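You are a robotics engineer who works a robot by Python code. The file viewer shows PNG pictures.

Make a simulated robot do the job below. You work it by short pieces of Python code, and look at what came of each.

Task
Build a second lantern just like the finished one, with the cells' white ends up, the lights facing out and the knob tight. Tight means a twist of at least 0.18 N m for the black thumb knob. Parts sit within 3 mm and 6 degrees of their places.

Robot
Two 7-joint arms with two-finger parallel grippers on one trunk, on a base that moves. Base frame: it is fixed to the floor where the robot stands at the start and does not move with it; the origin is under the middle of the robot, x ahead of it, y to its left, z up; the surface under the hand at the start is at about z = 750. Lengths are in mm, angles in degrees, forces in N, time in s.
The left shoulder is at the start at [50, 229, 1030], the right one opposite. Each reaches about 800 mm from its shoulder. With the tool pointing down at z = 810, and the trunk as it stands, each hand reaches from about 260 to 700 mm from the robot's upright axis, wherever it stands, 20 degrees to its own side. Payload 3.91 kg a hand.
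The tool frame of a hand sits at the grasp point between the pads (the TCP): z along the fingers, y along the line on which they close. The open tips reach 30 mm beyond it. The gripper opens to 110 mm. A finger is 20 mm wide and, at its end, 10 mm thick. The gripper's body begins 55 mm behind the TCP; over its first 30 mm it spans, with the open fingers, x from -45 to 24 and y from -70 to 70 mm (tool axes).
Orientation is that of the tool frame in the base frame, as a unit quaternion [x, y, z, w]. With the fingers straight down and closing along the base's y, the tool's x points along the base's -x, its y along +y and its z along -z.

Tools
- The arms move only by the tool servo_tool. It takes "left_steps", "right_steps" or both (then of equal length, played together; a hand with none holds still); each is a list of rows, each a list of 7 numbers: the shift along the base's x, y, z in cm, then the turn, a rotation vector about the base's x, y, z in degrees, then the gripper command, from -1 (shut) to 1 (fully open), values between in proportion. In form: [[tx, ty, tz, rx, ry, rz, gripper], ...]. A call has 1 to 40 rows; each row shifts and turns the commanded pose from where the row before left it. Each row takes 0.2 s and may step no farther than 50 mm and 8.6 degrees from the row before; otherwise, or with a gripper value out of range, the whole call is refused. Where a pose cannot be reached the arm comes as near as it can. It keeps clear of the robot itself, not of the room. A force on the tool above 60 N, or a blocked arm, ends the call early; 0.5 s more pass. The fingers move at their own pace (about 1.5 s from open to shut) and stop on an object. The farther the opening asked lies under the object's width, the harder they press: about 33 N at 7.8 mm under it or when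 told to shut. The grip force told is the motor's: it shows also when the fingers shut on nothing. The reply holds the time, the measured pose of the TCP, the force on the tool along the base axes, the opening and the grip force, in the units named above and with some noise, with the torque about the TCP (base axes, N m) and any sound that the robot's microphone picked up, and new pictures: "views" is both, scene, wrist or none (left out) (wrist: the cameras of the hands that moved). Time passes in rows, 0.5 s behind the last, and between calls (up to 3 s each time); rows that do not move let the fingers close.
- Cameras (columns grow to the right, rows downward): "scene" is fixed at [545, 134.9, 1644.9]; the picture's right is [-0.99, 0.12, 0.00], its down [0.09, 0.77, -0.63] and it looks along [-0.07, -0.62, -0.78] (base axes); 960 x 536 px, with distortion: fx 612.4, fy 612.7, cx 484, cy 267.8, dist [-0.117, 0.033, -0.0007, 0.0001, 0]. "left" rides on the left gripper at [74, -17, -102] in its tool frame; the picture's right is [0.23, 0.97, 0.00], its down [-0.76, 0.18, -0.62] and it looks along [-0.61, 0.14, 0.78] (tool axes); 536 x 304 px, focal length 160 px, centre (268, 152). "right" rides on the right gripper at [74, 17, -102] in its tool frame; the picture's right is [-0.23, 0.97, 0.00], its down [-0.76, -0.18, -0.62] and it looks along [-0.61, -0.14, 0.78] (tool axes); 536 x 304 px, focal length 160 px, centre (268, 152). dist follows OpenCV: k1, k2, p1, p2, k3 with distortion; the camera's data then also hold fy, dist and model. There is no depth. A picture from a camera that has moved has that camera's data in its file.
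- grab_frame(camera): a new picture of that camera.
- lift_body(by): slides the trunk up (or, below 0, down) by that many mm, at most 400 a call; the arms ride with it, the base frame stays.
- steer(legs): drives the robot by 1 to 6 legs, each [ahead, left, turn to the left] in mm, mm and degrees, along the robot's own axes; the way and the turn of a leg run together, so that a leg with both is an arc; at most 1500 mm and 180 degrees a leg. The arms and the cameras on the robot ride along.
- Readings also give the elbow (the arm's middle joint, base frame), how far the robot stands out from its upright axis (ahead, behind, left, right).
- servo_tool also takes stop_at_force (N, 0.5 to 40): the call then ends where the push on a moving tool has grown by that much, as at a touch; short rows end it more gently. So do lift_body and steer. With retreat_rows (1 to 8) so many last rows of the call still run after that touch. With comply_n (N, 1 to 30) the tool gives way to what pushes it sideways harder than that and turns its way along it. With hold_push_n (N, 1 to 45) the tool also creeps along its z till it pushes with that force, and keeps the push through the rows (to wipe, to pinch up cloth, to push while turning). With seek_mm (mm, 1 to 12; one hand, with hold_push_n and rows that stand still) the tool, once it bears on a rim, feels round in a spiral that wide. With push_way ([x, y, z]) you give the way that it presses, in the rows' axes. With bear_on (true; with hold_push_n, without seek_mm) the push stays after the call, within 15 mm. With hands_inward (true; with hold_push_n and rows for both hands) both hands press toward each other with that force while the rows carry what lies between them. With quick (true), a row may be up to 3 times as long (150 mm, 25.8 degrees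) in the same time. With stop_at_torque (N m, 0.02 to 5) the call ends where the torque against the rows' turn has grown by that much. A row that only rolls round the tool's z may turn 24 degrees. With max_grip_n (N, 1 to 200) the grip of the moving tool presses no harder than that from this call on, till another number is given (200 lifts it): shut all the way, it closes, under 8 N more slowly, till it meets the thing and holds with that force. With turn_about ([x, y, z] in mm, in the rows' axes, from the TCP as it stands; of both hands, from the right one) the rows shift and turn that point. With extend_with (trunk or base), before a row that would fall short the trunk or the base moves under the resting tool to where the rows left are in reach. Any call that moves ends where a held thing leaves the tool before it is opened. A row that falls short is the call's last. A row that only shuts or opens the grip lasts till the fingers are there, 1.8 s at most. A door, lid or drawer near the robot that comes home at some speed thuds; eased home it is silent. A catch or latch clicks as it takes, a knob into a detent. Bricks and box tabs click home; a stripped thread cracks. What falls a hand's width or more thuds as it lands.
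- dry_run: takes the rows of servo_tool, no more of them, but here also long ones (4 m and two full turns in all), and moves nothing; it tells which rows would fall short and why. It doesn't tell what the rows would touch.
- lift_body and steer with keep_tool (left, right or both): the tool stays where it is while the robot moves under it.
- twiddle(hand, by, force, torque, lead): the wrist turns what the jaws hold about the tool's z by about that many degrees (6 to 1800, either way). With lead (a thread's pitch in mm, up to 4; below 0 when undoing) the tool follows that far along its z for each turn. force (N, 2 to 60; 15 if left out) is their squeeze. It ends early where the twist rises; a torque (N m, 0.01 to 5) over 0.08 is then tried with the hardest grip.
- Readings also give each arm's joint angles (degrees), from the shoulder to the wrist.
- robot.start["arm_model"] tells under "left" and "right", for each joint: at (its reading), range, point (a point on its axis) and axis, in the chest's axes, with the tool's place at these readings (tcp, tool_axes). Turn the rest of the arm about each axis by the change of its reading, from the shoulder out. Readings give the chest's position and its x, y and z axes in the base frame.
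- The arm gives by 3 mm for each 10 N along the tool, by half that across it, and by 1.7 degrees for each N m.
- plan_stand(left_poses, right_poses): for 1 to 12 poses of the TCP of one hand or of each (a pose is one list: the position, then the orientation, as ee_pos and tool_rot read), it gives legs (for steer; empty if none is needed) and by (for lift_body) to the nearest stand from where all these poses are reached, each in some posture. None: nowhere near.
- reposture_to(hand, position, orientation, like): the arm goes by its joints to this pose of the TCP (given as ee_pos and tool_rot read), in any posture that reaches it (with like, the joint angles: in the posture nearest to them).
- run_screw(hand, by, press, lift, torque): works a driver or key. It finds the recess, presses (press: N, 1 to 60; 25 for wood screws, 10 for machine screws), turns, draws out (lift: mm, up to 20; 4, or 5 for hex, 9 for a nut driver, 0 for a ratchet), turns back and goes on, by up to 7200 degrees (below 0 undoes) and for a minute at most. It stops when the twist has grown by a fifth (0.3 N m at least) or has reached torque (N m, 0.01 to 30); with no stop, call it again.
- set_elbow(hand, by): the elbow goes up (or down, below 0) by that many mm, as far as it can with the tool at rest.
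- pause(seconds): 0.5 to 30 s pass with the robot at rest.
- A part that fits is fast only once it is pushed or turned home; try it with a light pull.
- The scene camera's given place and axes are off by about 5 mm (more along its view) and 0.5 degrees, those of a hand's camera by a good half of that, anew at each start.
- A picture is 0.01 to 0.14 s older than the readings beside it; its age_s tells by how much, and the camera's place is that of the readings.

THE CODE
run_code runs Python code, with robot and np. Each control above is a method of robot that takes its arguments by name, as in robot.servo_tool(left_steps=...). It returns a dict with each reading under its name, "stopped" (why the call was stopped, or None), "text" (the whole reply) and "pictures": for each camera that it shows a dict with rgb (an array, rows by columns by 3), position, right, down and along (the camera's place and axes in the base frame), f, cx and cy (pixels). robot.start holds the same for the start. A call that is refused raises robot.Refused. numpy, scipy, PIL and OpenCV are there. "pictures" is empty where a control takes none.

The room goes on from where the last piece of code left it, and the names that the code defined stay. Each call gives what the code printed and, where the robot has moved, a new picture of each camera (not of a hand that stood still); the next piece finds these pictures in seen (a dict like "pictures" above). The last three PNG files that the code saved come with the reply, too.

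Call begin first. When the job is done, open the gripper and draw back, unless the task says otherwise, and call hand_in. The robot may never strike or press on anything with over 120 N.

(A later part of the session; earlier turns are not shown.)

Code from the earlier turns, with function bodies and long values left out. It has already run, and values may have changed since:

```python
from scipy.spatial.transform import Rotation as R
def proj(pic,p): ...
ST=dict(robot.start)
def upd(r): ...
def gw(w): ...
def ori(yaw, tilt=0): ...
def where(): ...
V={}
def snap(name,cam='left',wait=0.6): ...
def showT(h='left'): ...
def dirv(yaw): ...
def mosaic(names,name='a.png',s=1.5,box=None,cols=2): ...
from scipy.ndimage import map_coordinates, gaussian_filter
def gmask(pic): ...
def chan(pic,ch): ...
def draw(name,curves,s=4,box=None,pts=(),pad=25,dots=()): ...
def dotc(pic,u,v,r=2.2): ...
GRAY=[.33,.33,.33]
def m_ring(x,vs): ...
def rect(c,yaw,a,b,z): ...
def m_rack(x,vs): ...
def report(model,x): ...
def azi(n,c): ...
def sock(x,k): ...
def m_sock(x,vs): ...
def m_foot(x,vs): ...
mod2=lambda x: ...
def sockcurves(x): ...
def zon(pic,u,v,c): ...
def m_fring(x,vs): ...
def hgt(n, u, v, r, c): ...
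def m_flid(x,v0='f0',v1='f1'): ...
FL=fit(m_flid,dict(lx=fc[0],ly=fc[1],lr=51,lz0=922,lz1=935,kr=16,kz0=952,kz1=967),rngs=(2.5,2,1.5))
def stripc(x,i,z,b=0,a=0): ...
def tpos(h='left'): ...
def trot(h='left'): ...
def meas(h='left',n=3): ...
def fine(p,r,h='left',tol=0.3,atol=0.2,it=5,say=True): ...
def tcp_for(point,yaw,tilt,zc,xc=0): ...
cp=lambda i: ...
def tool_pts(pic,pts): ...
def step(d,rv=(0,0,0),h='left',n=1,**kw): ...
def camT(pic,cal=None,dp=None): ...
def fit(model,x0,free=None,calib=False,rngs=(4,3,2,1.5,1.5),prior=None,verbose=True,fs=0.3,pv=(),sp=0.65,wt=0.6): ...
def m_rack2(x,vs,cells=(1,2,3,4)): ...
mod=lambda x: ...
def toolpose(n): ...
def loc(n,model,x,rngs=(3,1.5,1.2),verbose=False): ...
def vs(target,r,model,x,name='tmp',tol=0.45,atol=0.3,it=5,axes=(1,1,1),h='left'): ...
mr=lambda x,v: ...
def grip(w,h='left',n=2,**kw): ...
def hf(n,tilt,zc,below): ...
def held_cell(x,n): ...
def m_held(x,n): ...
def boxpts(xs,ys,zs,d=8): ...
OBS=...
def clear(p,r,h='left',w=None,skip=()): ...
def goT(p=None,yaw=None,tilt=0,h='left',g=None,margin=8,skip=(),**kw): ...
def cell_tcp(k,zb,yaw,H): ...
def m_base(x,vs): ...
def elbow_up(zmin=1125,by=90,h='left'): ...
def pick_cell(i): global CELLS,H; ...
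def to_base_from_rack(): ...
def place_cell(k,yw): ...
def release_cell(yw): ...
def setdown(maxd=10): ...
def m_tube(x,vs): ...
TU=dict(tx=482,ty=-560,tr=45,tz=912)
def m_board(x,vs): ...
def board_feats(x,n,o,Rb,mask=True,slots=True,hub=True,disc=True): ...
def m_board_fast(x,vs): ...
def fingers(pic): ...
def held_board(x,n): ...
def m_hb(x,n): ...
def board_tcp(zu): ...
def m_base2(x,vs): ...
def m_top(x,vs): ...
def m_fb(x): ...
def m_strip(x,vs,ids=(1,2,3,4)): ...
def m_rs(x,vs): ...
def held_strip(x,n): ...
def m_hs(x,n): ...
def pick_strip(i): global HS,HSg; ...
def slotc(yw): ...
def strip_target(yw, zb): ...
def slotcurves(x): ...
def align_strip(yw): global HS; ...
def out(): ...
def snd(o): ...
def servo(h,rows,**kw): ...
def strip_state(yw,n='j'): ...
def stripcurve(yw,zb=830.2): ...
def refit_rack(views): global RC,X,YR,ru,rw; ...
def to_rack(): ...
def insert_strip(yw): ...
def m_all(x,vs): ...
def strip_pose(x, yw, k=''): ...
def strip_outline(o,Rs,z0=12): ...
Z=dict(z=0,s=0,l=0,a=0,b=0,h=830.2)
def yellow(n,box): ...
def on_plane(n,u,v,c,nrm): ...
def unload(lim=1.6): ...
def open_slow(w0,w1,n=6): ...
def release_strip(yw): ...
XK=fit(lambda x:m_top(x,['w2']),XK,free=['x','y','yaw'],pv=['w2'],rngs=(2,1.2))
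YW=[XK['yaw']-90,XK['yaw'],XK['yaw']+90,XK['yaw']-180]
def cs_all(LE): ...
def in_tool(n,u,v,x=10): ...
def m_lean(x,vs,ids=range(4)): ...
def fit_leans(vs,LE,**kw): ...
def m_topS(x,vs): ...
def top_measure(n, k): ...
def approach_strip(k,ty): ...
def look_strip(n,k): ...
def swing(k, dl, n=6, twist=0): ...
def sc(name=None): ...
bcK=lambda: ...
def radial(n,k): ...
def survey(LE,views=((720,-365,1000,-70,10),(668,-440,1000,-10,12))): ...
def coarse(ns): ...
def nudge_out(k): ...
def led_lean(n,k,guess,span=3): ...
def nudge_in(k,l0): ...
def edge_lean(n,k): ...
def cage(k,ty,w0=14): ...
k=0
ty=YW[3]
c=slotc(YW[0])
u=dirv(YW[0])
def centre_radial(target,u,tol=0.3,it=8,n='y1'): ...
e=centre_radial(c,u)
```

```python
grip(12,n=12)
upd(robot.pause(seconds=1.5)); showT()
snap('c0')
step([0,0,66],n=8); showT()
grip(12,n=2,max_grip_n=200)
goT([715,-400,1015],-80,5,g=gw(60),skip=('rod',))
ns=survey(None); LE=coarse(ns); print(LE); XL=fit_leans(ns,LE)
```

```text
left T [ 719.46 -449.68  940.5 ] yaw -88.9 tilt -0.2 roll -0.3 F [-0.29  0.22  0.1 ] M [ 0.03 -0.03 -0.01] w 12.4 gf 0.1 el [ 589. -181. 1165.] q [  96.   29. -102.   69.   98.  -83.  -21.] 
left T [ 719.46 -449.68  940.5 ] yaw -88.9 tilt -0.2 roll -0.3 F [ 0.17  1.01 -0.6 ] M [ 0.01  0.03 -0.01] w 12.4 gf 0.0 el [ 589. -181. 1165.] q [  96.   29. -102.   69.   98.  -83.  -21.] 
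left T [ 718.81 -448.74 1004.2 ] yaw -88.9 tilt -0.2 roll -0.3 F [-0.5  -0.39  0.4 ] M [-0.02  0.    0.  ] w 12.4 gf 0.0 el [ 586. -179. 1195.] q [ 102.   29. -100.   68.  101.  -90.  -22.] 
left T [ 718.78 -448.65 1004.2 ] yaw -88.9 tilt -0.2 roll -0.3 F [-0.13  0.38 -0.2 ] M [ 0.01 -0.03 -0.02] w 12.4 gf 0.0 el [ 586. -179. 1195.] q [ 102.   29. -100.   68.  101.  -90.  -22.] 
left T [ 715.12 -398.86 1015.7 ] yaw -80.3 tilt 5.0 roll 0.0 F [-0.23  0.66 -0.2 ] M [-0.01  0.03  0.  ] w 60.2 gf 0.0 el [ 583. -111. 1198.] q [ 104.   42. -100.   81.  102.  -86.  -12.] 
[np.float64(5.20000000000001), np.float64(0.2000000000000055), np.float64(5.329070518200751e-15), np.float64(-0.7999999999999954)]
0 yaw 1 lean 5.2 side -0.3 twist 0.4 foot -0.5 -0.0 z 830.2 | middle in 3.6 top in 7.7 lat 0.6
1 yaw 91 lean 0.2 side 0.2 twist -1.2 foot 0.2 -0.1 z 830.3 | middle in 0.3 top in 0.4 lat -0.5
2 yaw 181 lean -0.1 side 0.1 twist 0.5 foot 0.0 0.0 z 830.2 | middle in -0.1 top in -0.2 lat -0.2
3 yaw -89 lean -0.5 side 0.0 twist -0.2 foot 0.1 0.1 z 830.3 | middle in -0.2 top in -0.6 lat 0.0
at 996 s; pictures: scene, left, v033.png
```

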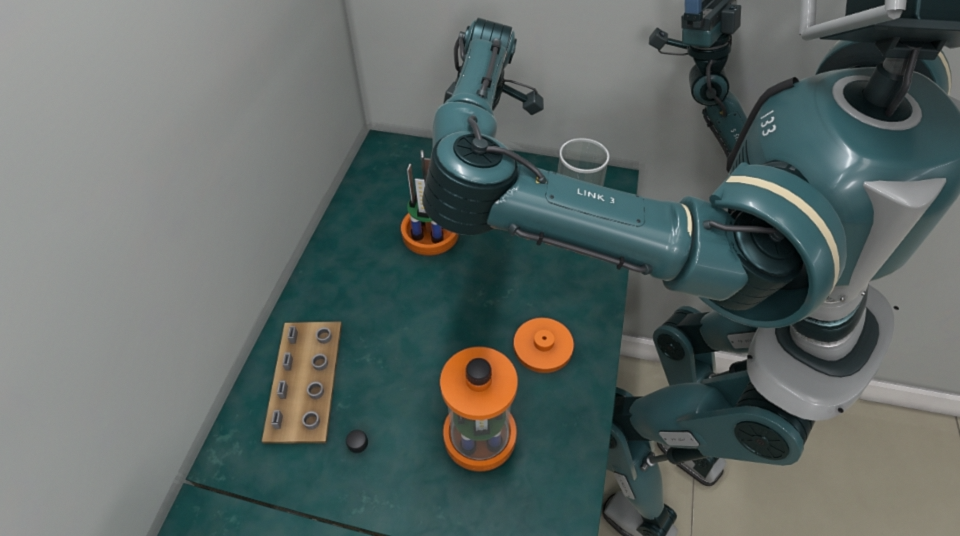

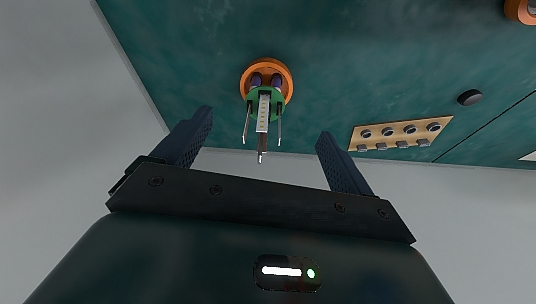

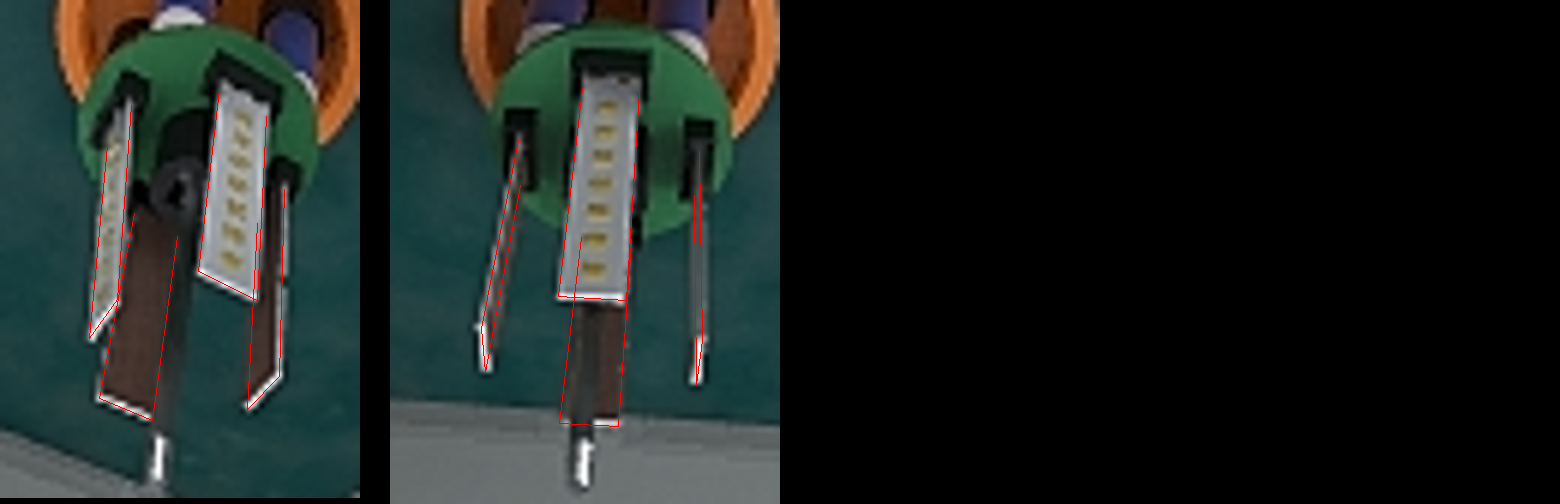

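```python
print([k for k in V.keys()][-12:])
loc('c0',lambda x:m_topS(x,['c0']),XK)
ims=[draw('c0',[strip_outline(*strip_pose(dict(Z,l=l,a=-0.1*l),YW[0]))],8,(215,45,325,170)) for l in (0,5.3)]
mosaic(ims,out(),cols=2)
```

```text
['x1', 'x2', 'x3', 'y0', 'y1', 'y2', 'y3', 'S', 'y4', 'z0', 'z1', 'c0']
at 996 s; pictures: v034.png
```

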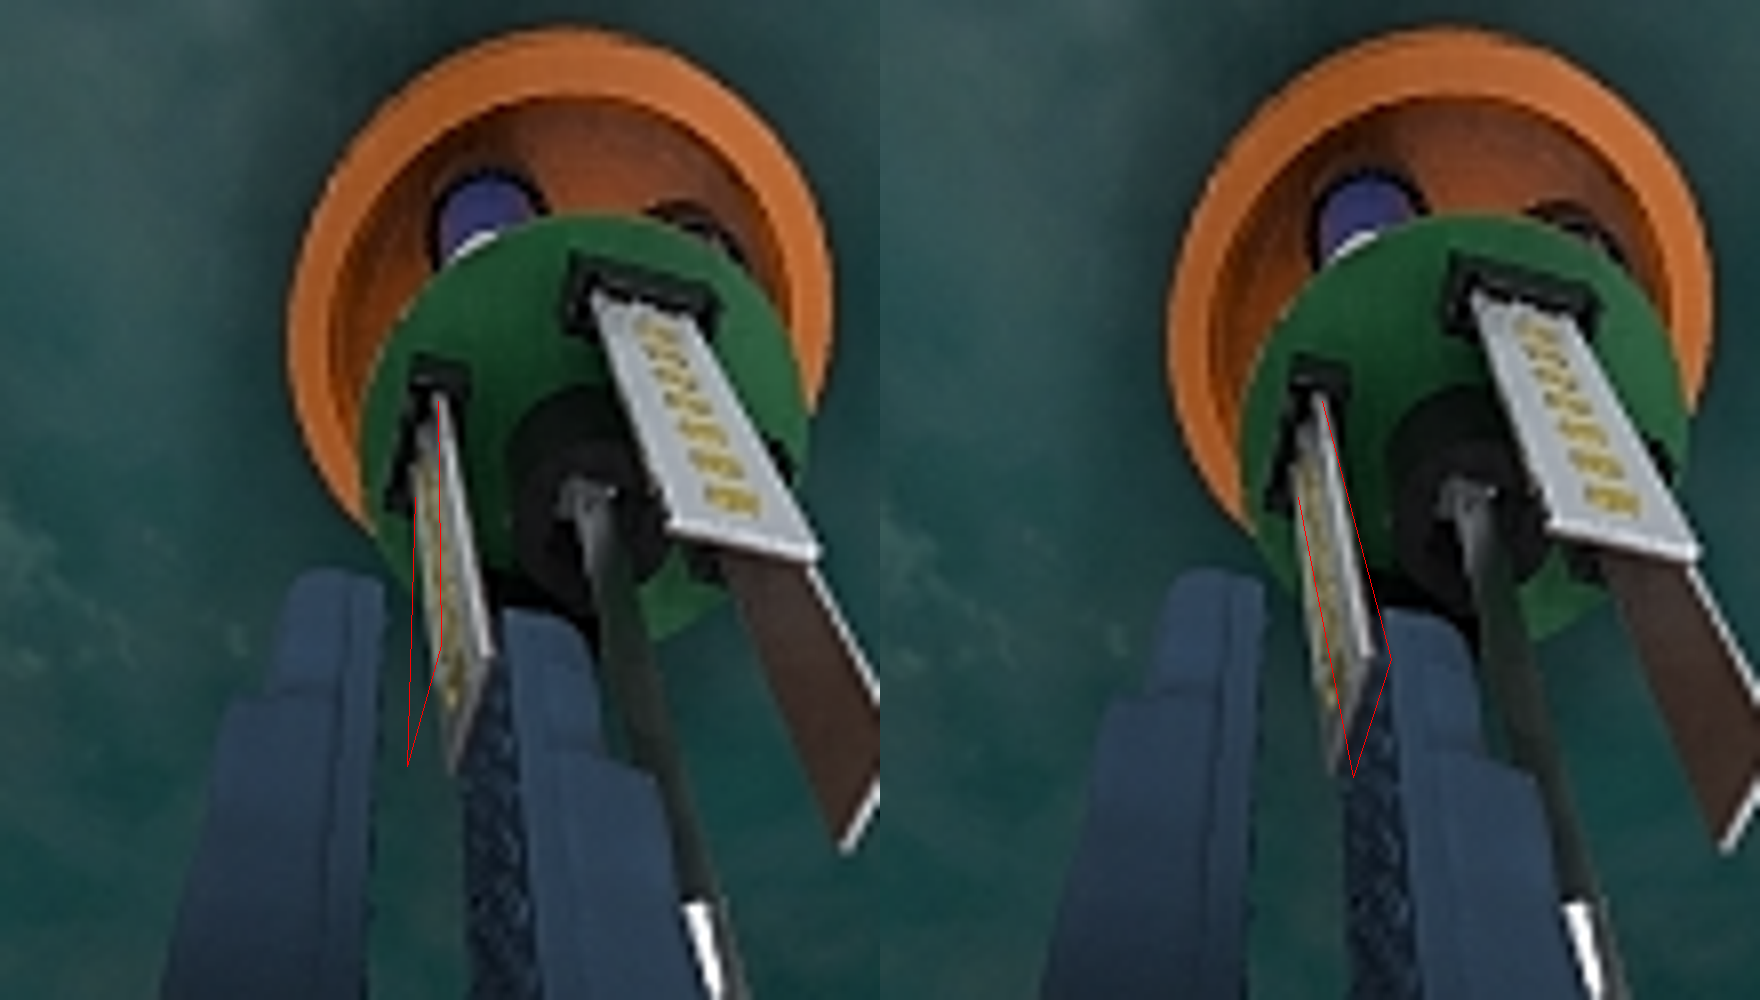

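```python
for n in ['y1','y2','y3','y4','c0']:
    try:
        p,r=loc(n,lambda x:m_topS(x,[n]),XK); print(n,V[n]['w'],'radial (in +)',(p-slotc(YW[0]))@dirv(YW[0]),p[2],V[n]['dp']); edge_lean(n,0)
    except Exception as e: print(n,e)
ims=[draw(n,[strip_outline(*strip_pose(dict(Z,l=0,a=0),YW[0]))],10,(245,75,295,155)) for n in ('y3','y4','c0')]
mosaic(ims,out(),cols=3)
```

```text
y1 13.6 radial (in +) -0.04367999428513205 940.7080579221331 [-0.21 -0.29  0.04]
  edge lean 2.5 (103)
y2 3.2 radial (in +) 0.30389022847258496 940.182777713448 [ 0.12 -0.54 -0.16]
  edge lean -0.5 (107)
y3 15.7 radial (in +) -6.28884427092195 936.0289128486879 [ 0.04 -0.11  0.82]
  edge lean -6.0 (6)
y4 24.8 radial (in +) -6.25793181649907 935.8812728370207 [ 0.11 -0.19  0.68]
  edge lean -0.5 (4)
c0 12.4 radial (in +) 0.29231244410532514 940.3195191953013 [ 0.12 -0.56 -0.02]
  edge lean 3.3 (101)
at 996 s; pictures: v035.png
```

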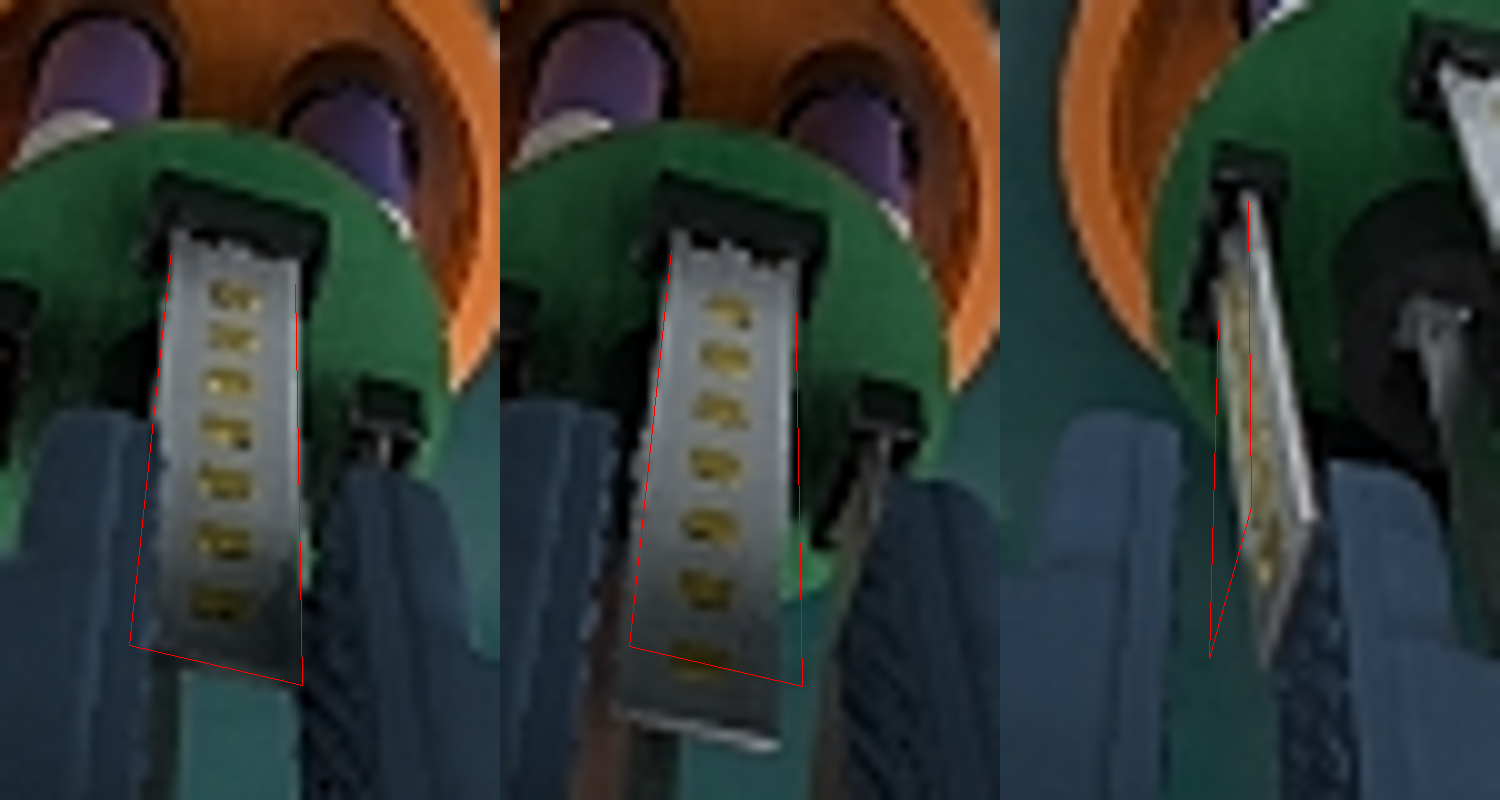

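```python
ims=[draw(n,[],12,(245,80,295,150)) for n in ('y1','y2','c0')]
mosaic(ims,out(),cols=3)
```

```text
at 996 s; pictures: v036.png
```

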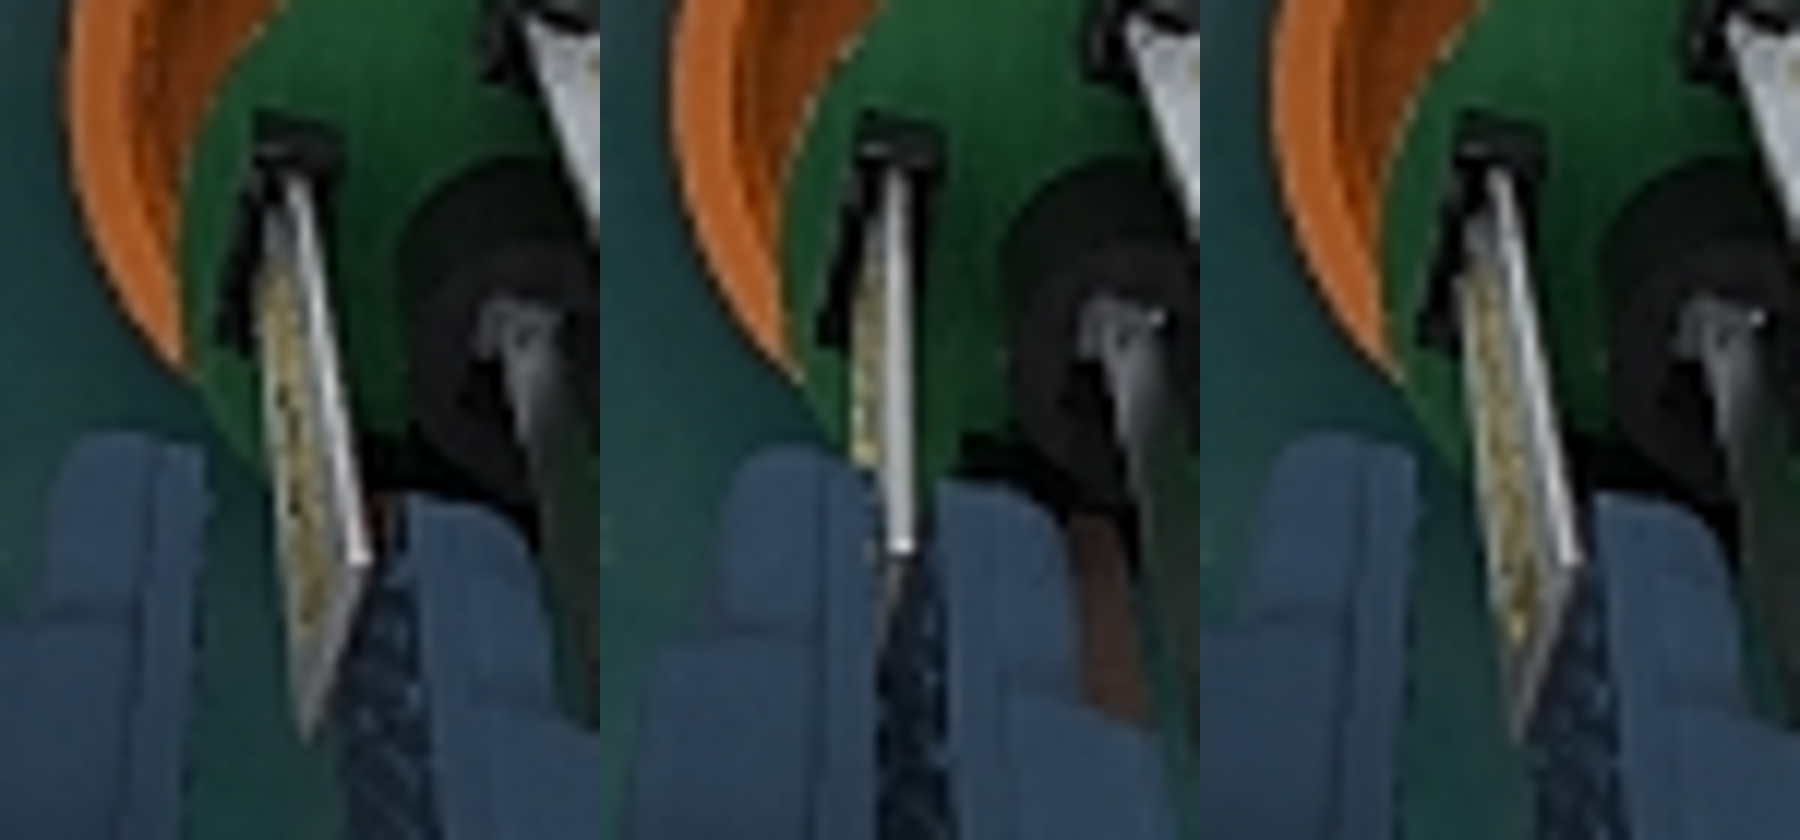

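```python
k=0; u=dirv(YW[0]); tt=dirv(YW[0]+90); c=slotc(YW[0])
r0=ori(-89.2,0); rr=R.from_rotvec(np.radians(-10)*tt)*r0
print('tool z',rr.apply([0,0,1]),'y',rr.apply([0,1,0]))
def tcp_tip(tip,r): return np.array(tip)-r.apply([0,0,30])
goT(c+[0,0,1012],-89.2,0,g=gw(14),skip=('rod',)); grip(14,n=8)
tipc=c+4.0*u
tgt=tcp_tip(tipc+[0,0,975],rr)
step(tgt-tpos(),(rr*trot().inv()).as_rotvec(degrees=True),n=4); showT()
p,r=vs(tgt,rr,m_topS,XK,'y0',tol=0.7,atol=0.4,it=5,axes=(1,1,0))
step([0,0,-36],n=8,stop_at_force=2.5); print(ST['stopped'])
p,r=vs(tcp_tip(tipc+[0,0,939],rr),rr,m_topS,XK,'y0',tol=0.7,atol=0.4,it=4,axes=(1,1,0))
print('tip',p+r.apply([0,0,30])-c)
mosaic([draw('y0',fingers(V['y0'])+[strip_outline(*strip_pose(dict(Z,l=5.2,a=-0.5),YW[0]))],8,(215,55,325,170))],out())
```

```text
tool z [ 0.17  0.   -0.98] y [0.98 0.01 0.17]
left T [ 719.39 -449.18 1011.3 ] yaw -89.0 tilt 0.0 roll 0.0 F [0.28 0.1  0.3 ] M [ 0.01  0.   -0.03] w 13.9 gf 0.0 el [ 587. -181. 1193.] q [102.  29. -99.  68. 101. -91. -21.] 
left T [ 719.58 -449.11 1011.5 ] yaw -88.9 tilt -0.1 roll -0.1 F [ 0.21  0.6  -0.1 ] M [-0.   -0.05 -0.01] w 13.9 gf 0.0 el [ 589. -178. 1194.] q [102.  29. -99.  68. 101. -91. -21.] 
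left T [ 715.66 -449.74 1004.8 ] yaw -89.1 tilt 0.0 roll 10.0 F [-0.32 -0.    0.2 ] M [ 0.01 -0.03 -0.01] w 13.9 gf 0.1 el [ 587. -163. 1198.] q [ 103.   32. -102.   78.   92.  -86.  -14.] 
  vs [1.94 0.99 0.  ] [ 0.07 -0.09 -0.04] dp [-1.83  0.64 -0.59]
  vs [ 1.18 -1.02 -0.  ] [ 0.14 -0.02 -0.14] dp [-0.3   0.09 -0.72]
  vs [-0.36  0.1   0.  ] [ 0.07 -0.13 -0.09] dp [ 0.57  1.21 -0.56]
None
  vs [-0.57  1.12 -0.  ] [ 0.08 -0.04 -0.1 ] dp [-1.05 -0.18 -0.09]
  vs [-0.85  0.27  0.  ] [ 0.04 -0.16 -0.15] dp [-0.04  0.67 -0.53]
  vs [-0.38 -1.    0.  ] [ 0.12 -0.08 -0.07] dp [-0.55  0.33 -0.22]
  vs [0.4  0.37 0.  ] [ 0.1  -0.07 -0.15] dp [-1.22  0.35  0.37]
tip [  3.56  -0.35 938.86]
at 1010 s; pictures: scene, left, v037.png
```

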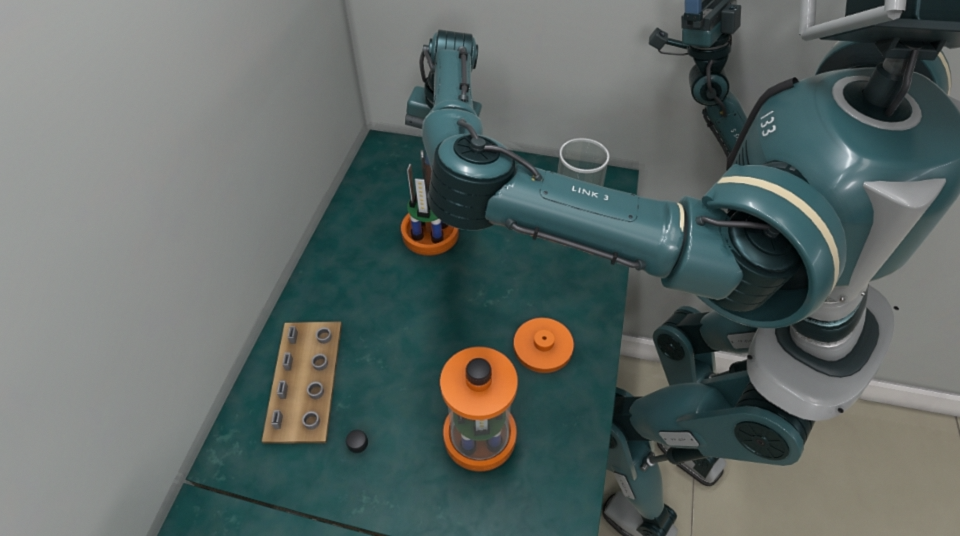

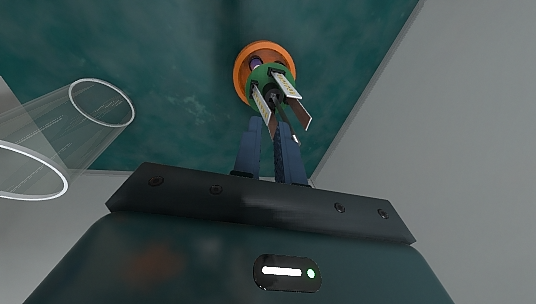

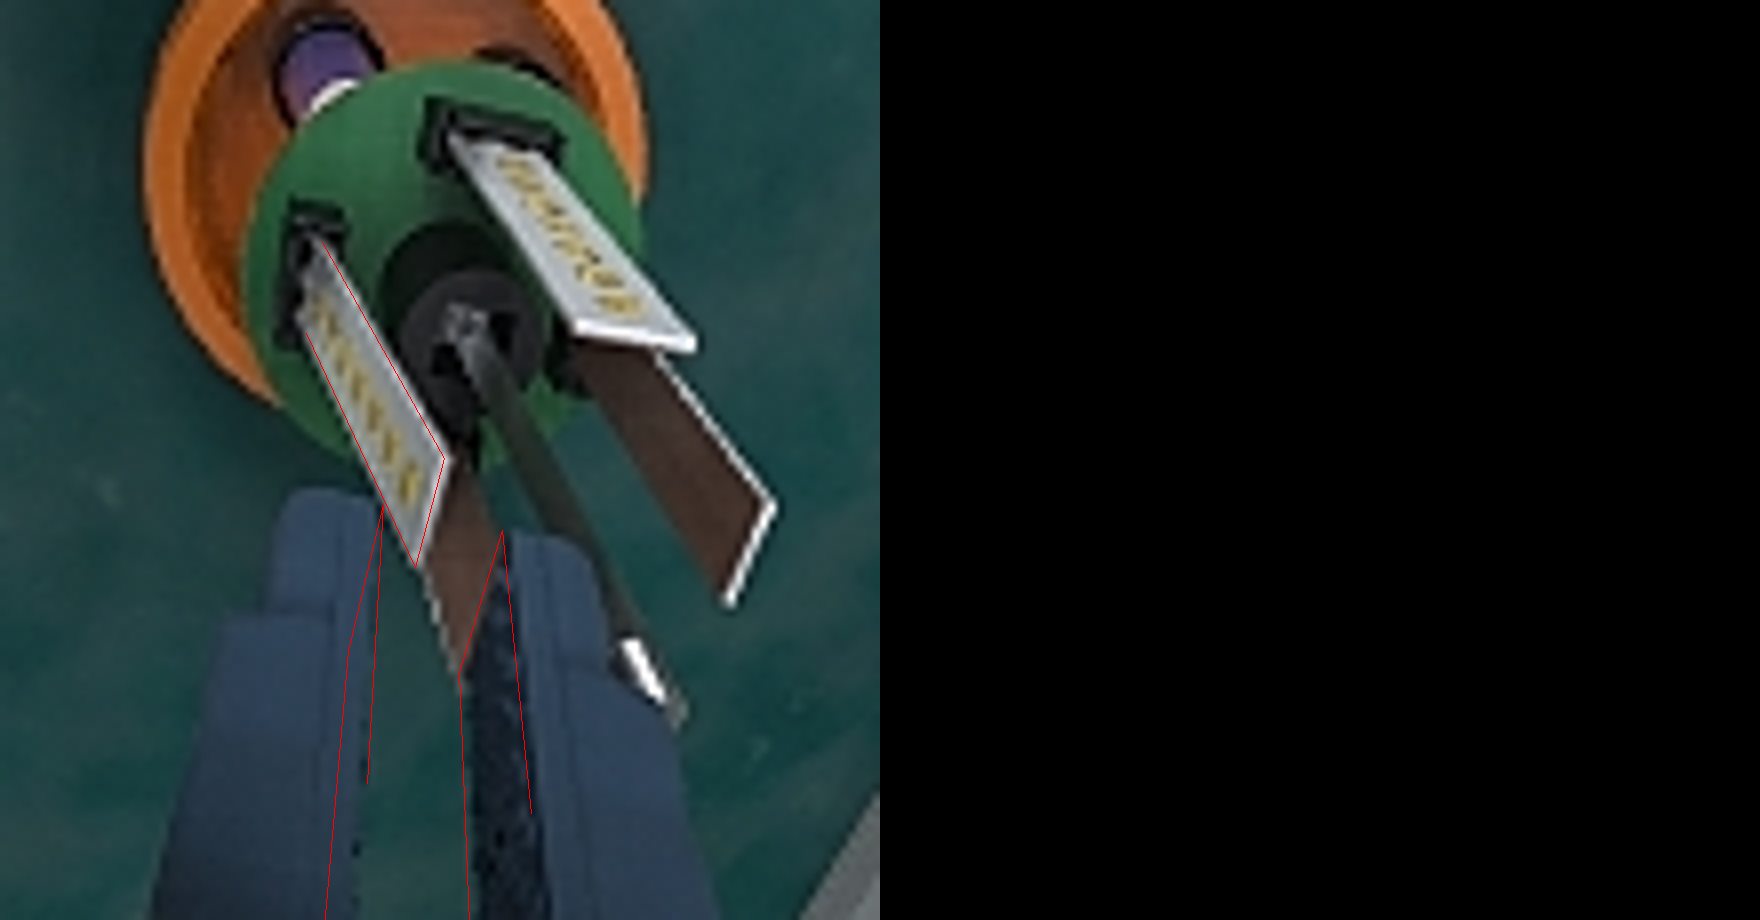

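```python
step([0,0,-27.5],n=10,stop_at_force=2.0); print(ST['stopped']); assert not ST['stopped']
snap('y1'); p,r=loc('y1',lambda x:m_topS(x,['y1']),XK); print('tip',p+r.apply([0,0,30])-c)
tgt=c-1.3*u+[0,0,941.5]
step(tgt-p,(r0*r.inv()).as_rotvec(degrees=True),n=20); showT()
e=centre_radial(tgt,u,tol=0.3,n='y2')
p,r=toolpose('y2'); print(p-c)
mosaic([draw(n,[strip_outline(*strip_pose(dict(Z,l=0,a=0),YW[0]))],10,(240,75,305,155)) for n in ('y1','y2')],out(),cols=2)
```

```text
None
tip [  3.48  -1.43 911.16]
left T [ 716.65 -446.21  939.8 ] yaw -89.3 tilt -0.2 roll 0.1 F [ 0.32  0.   -0.7 ] M [ 0.01  0.01 -0.02] w 13.9 gf 0.0 el [ 589. -177. 1160.] q [  95.   30. -101.   71.   97.  -84.  -20.] 
  radial err 0.90 z 940.4
  radial err 0.14 z 939.3
[ -1.47   1.67 939.33]
at 1020 s; pictures: scene, left, v038.png
```

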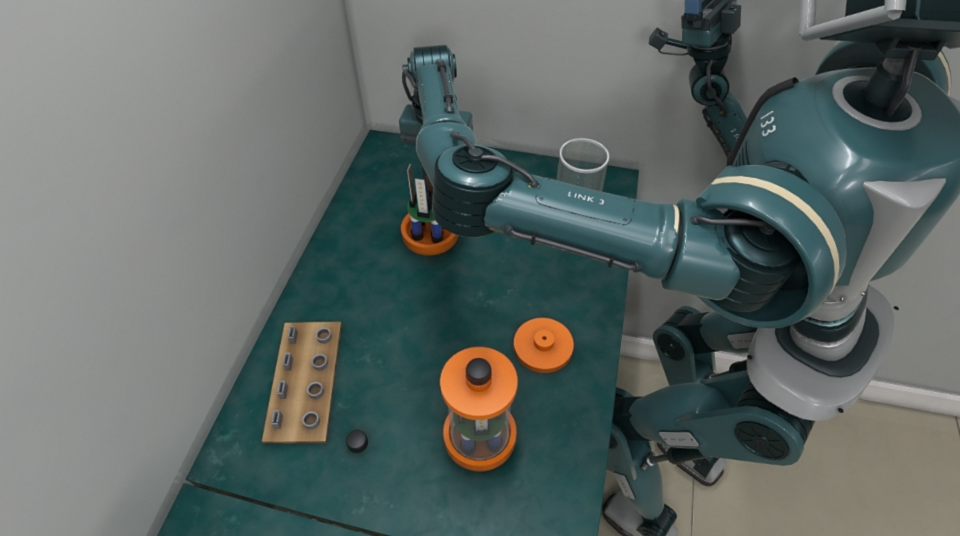

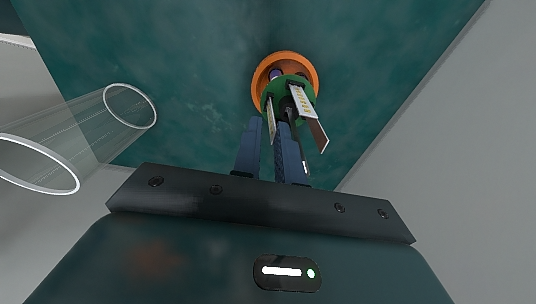

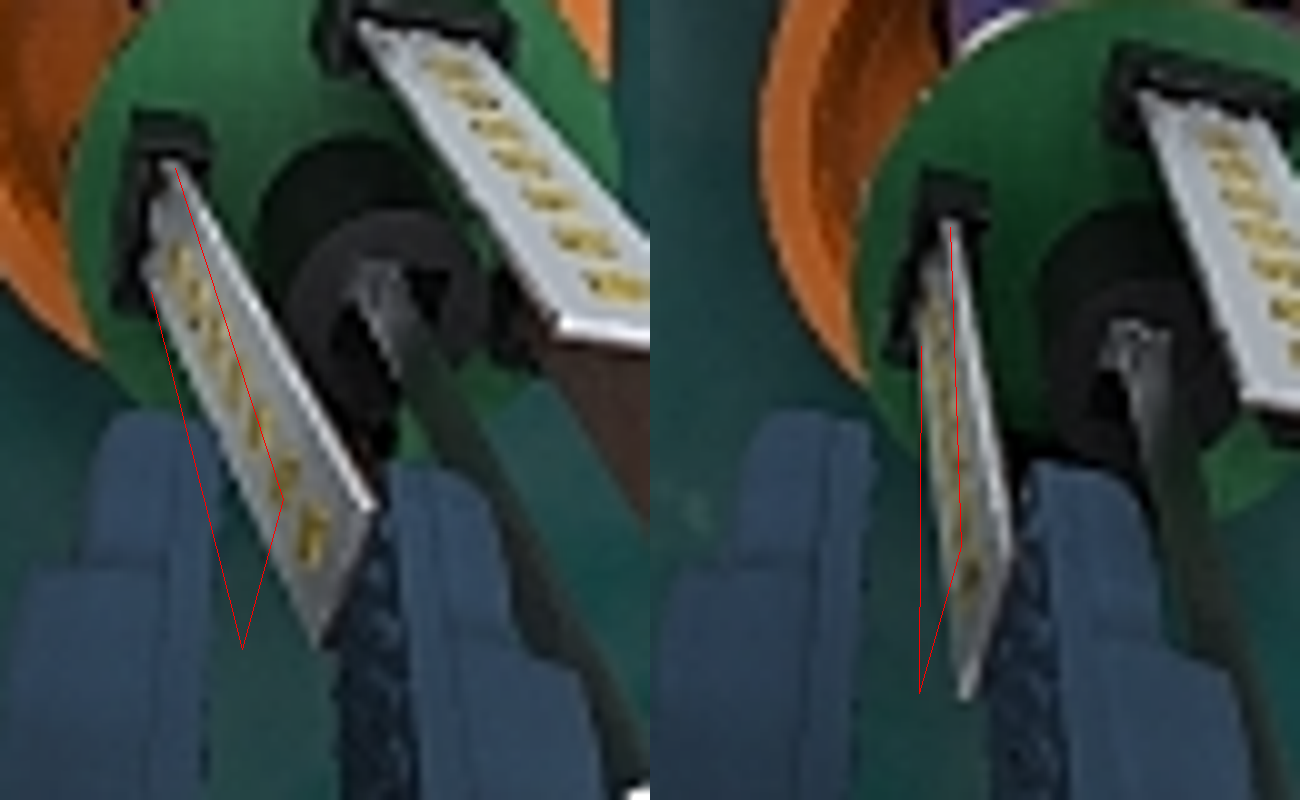

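```python
def cage_try(w=3.4,w2=9):
    grip(w,n=20,max_grip_n=4); upd(robot.pause(seconds=2))
    snap('y3'); p,r=loc('y3',lambda x:m_topS(x,['y3']),XK); print('radial',(p-c)@u); edge_lean('y3',0)
    grip(w2,n=8); upd(robot.pause(seconds=2))
    snap('y4'); p,r=loc('y4',lambda x:m_topS(x,['y4']),XK); print('radial',(p-c)@u); edge_lean('y4',0)
    mosaic([draw(n,[strip_outline(*strip_pose(dict(Z,l=0,a=0),YW[0]))],10,(240,75,305,155)) for n in ('y3','y4')],out(),cols=2)
cage_try()
```

```text
left T [ 717.19 -445.92  940.7 ] yaw -89.3 tilt -0.2 roll 0.1 F [-0.16  0.16  0.5 ] M [-0.03 -0.    0.  ] w 2.8 gf 0.1 el [ 589. -175. 1162.] q [  95.   30. -101.   70.   96.  -84.  -20.] 
radial -1.469842199553929
  edge lean -1.3 (112)
left T [ 717.19 -445.92  940.7 ] yaw -89.3 tilt -0.2 roll 0.1 F [ 0.79 -0.15 -0.5 ] M [-0.02 -0.01 -0.02] w 9.5 gf 0.1 el [ 589. -175. 1162.] q [  95.   30. -101.   70.   96.  -84.  -20.] 
radial -1.4486057354566022
  edge lean 1.2 (99)
at 1031 s; pictures: scene, left, v039.png
```

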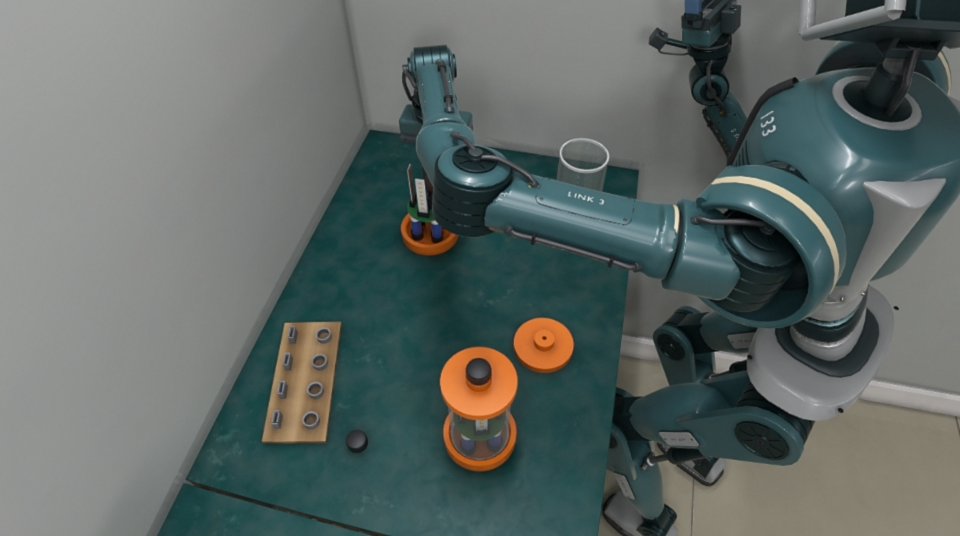

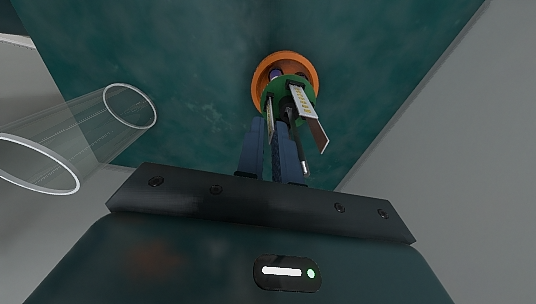

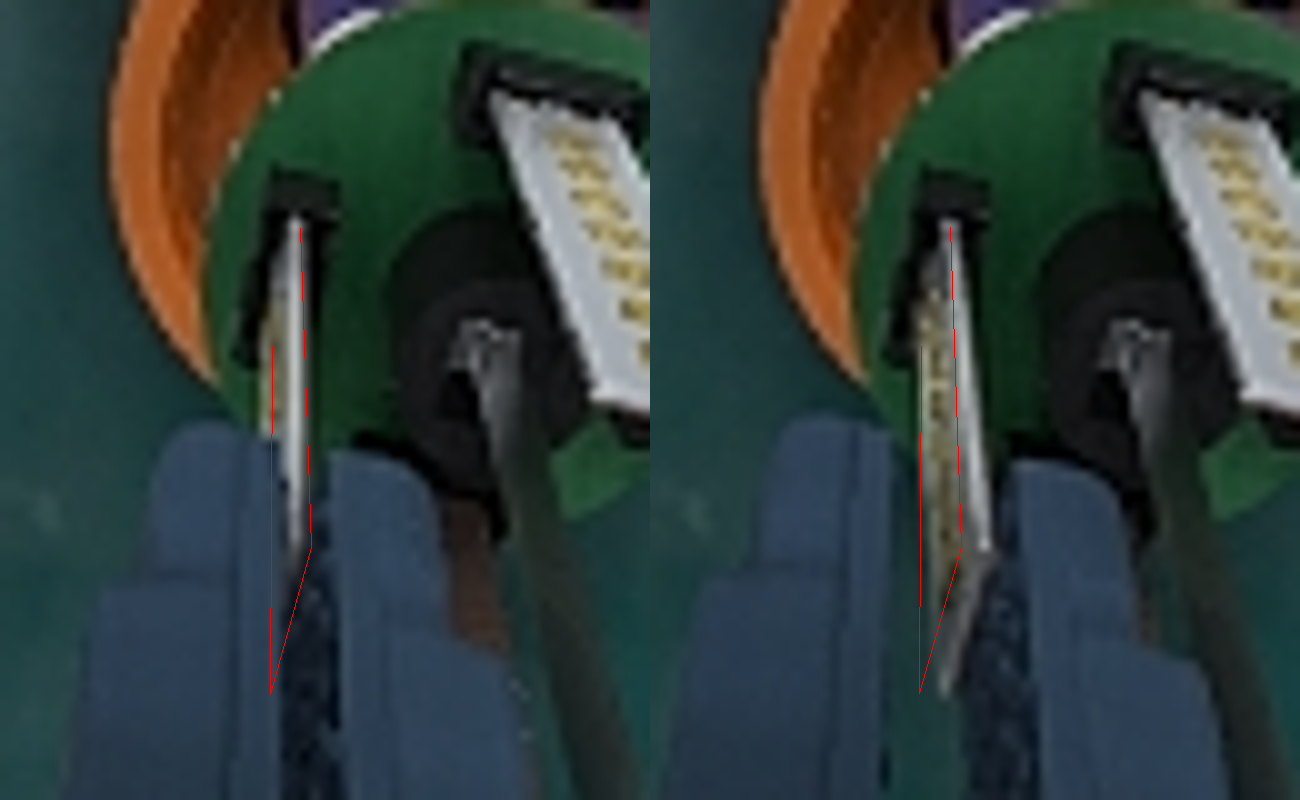

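```python
grip(3.2,n=12,max_grip_n=4)
step(-3.2*u-1.2*tt,n=12); snap('y1'); p,r=loc('y1',lambda x:m_topS(x,['y1']),XK); print('radial',(p-c)@u,ST['left_grip_width']); edge_lean('y1',0)
step((0-(p-c)@u)*0.85*u,n=14)
e=centre_radial(c+[0,0,940],u,tol=0.25,n='y2')
upd(robot.pause(seconds=4)); snap('y2'); p,r=loc('y2',lambda x:m_topS(x,['y2']),XK); print('radial',(p-c)@u); edge_lean('y2',0)
mosaic([draw(n,[strip_outline(*strip_pose(dict(Z,l=0,a=0),YW[0]))],10,(240,75,305,155)) for n in ('y1','y2')],out(),cols=2)
```

```text
left T [ 717.19 -445.92  940.7 ] yaw -89.3 tilt -0.2 roll 0.1 F [ 0.19 -0.25  0.6 ] M [-0.03 -0.01  0.  ] w 3.3 gf 0.0 el [ 589. -175. 1162.] q [  95.   30. -101.   70.   96.  -84.  -20.] 
radial -5.455079366558221 3.2
  edge lean -4.2 (133)
  radial err 2.48 z 938.8
  radial err 0.20 z 937.8
radial -0.15890500434772517
  edge lean -0.0 (109)
at 1047 s; pictures: scene, left, v040.png
```

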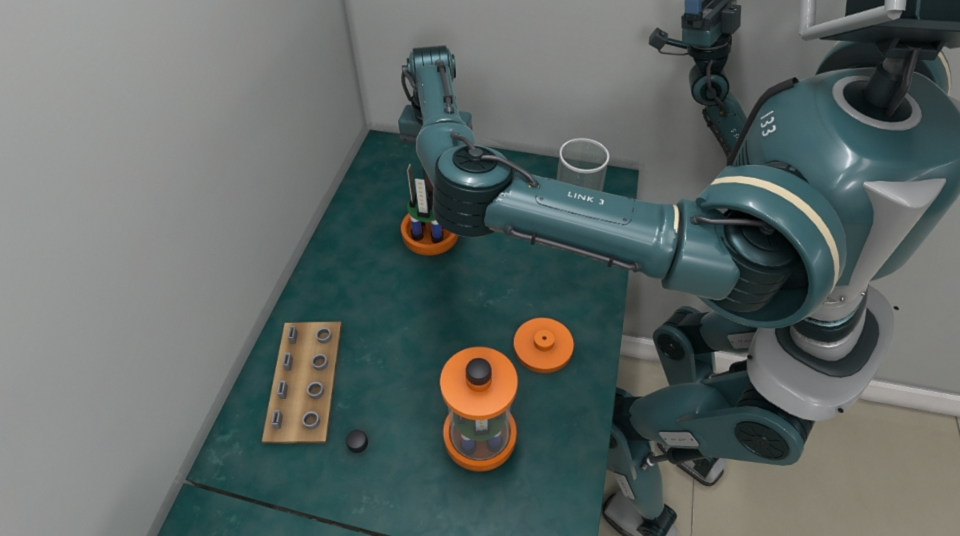

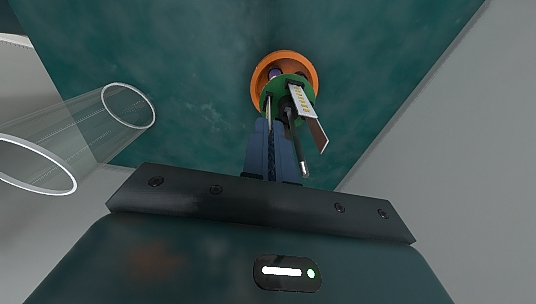

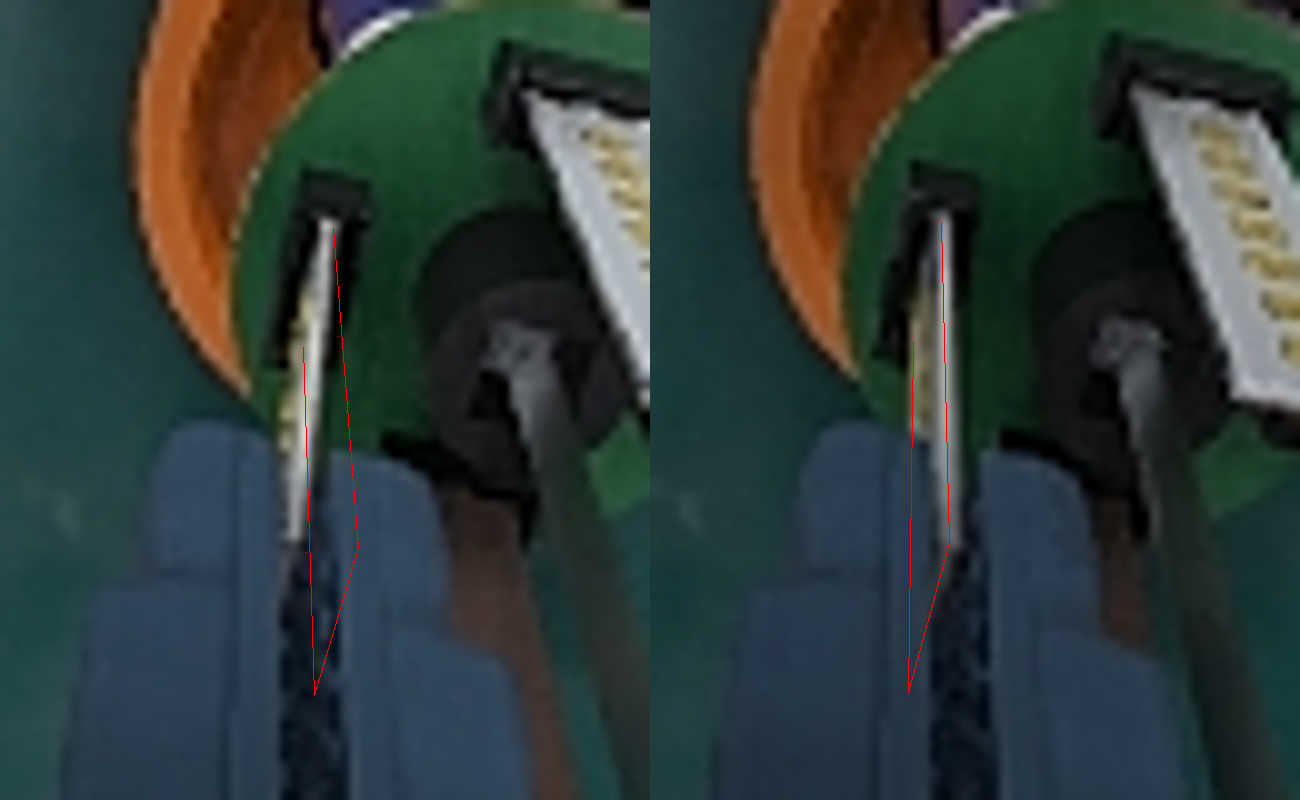

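```python
grip(9,n=8); snap('y3',wait=0); upd(robot.pause(seconds=4))
snap('y4'); 
for n in ('y3','y4'):
    p,r=loc(n,lambda x:m_topS(x,[n]),XK); print('radial',(p-c)@u); edge_lean(n,0)
mosaic([draw(n,[strip_outline(*strip_pose(dict(Z,l=0,a=0),YW[0]))],10,(240,75,305,155)) for n in ('y3','y4')],out(),cols=2)
```

```text
left T [ 719.23 -447.22  937.8 ] yaw -89.3 tilt -0.2 roll 0.1 F [-0.03  0.09  0.6 ] M [-0.03 -0.    0.02] w 8.3 gf 0.0 el [ 587. -177. 1160.] q [  94.   30. -100.   70.   96.  -84.  -21.] 
radial -0.19791603377945174
  edge lean -2.3 (110)
radial -0.20373170059949558
  edge lean -2.3 (123)
at 1053 s; pictures: scene, left, v041.png
```

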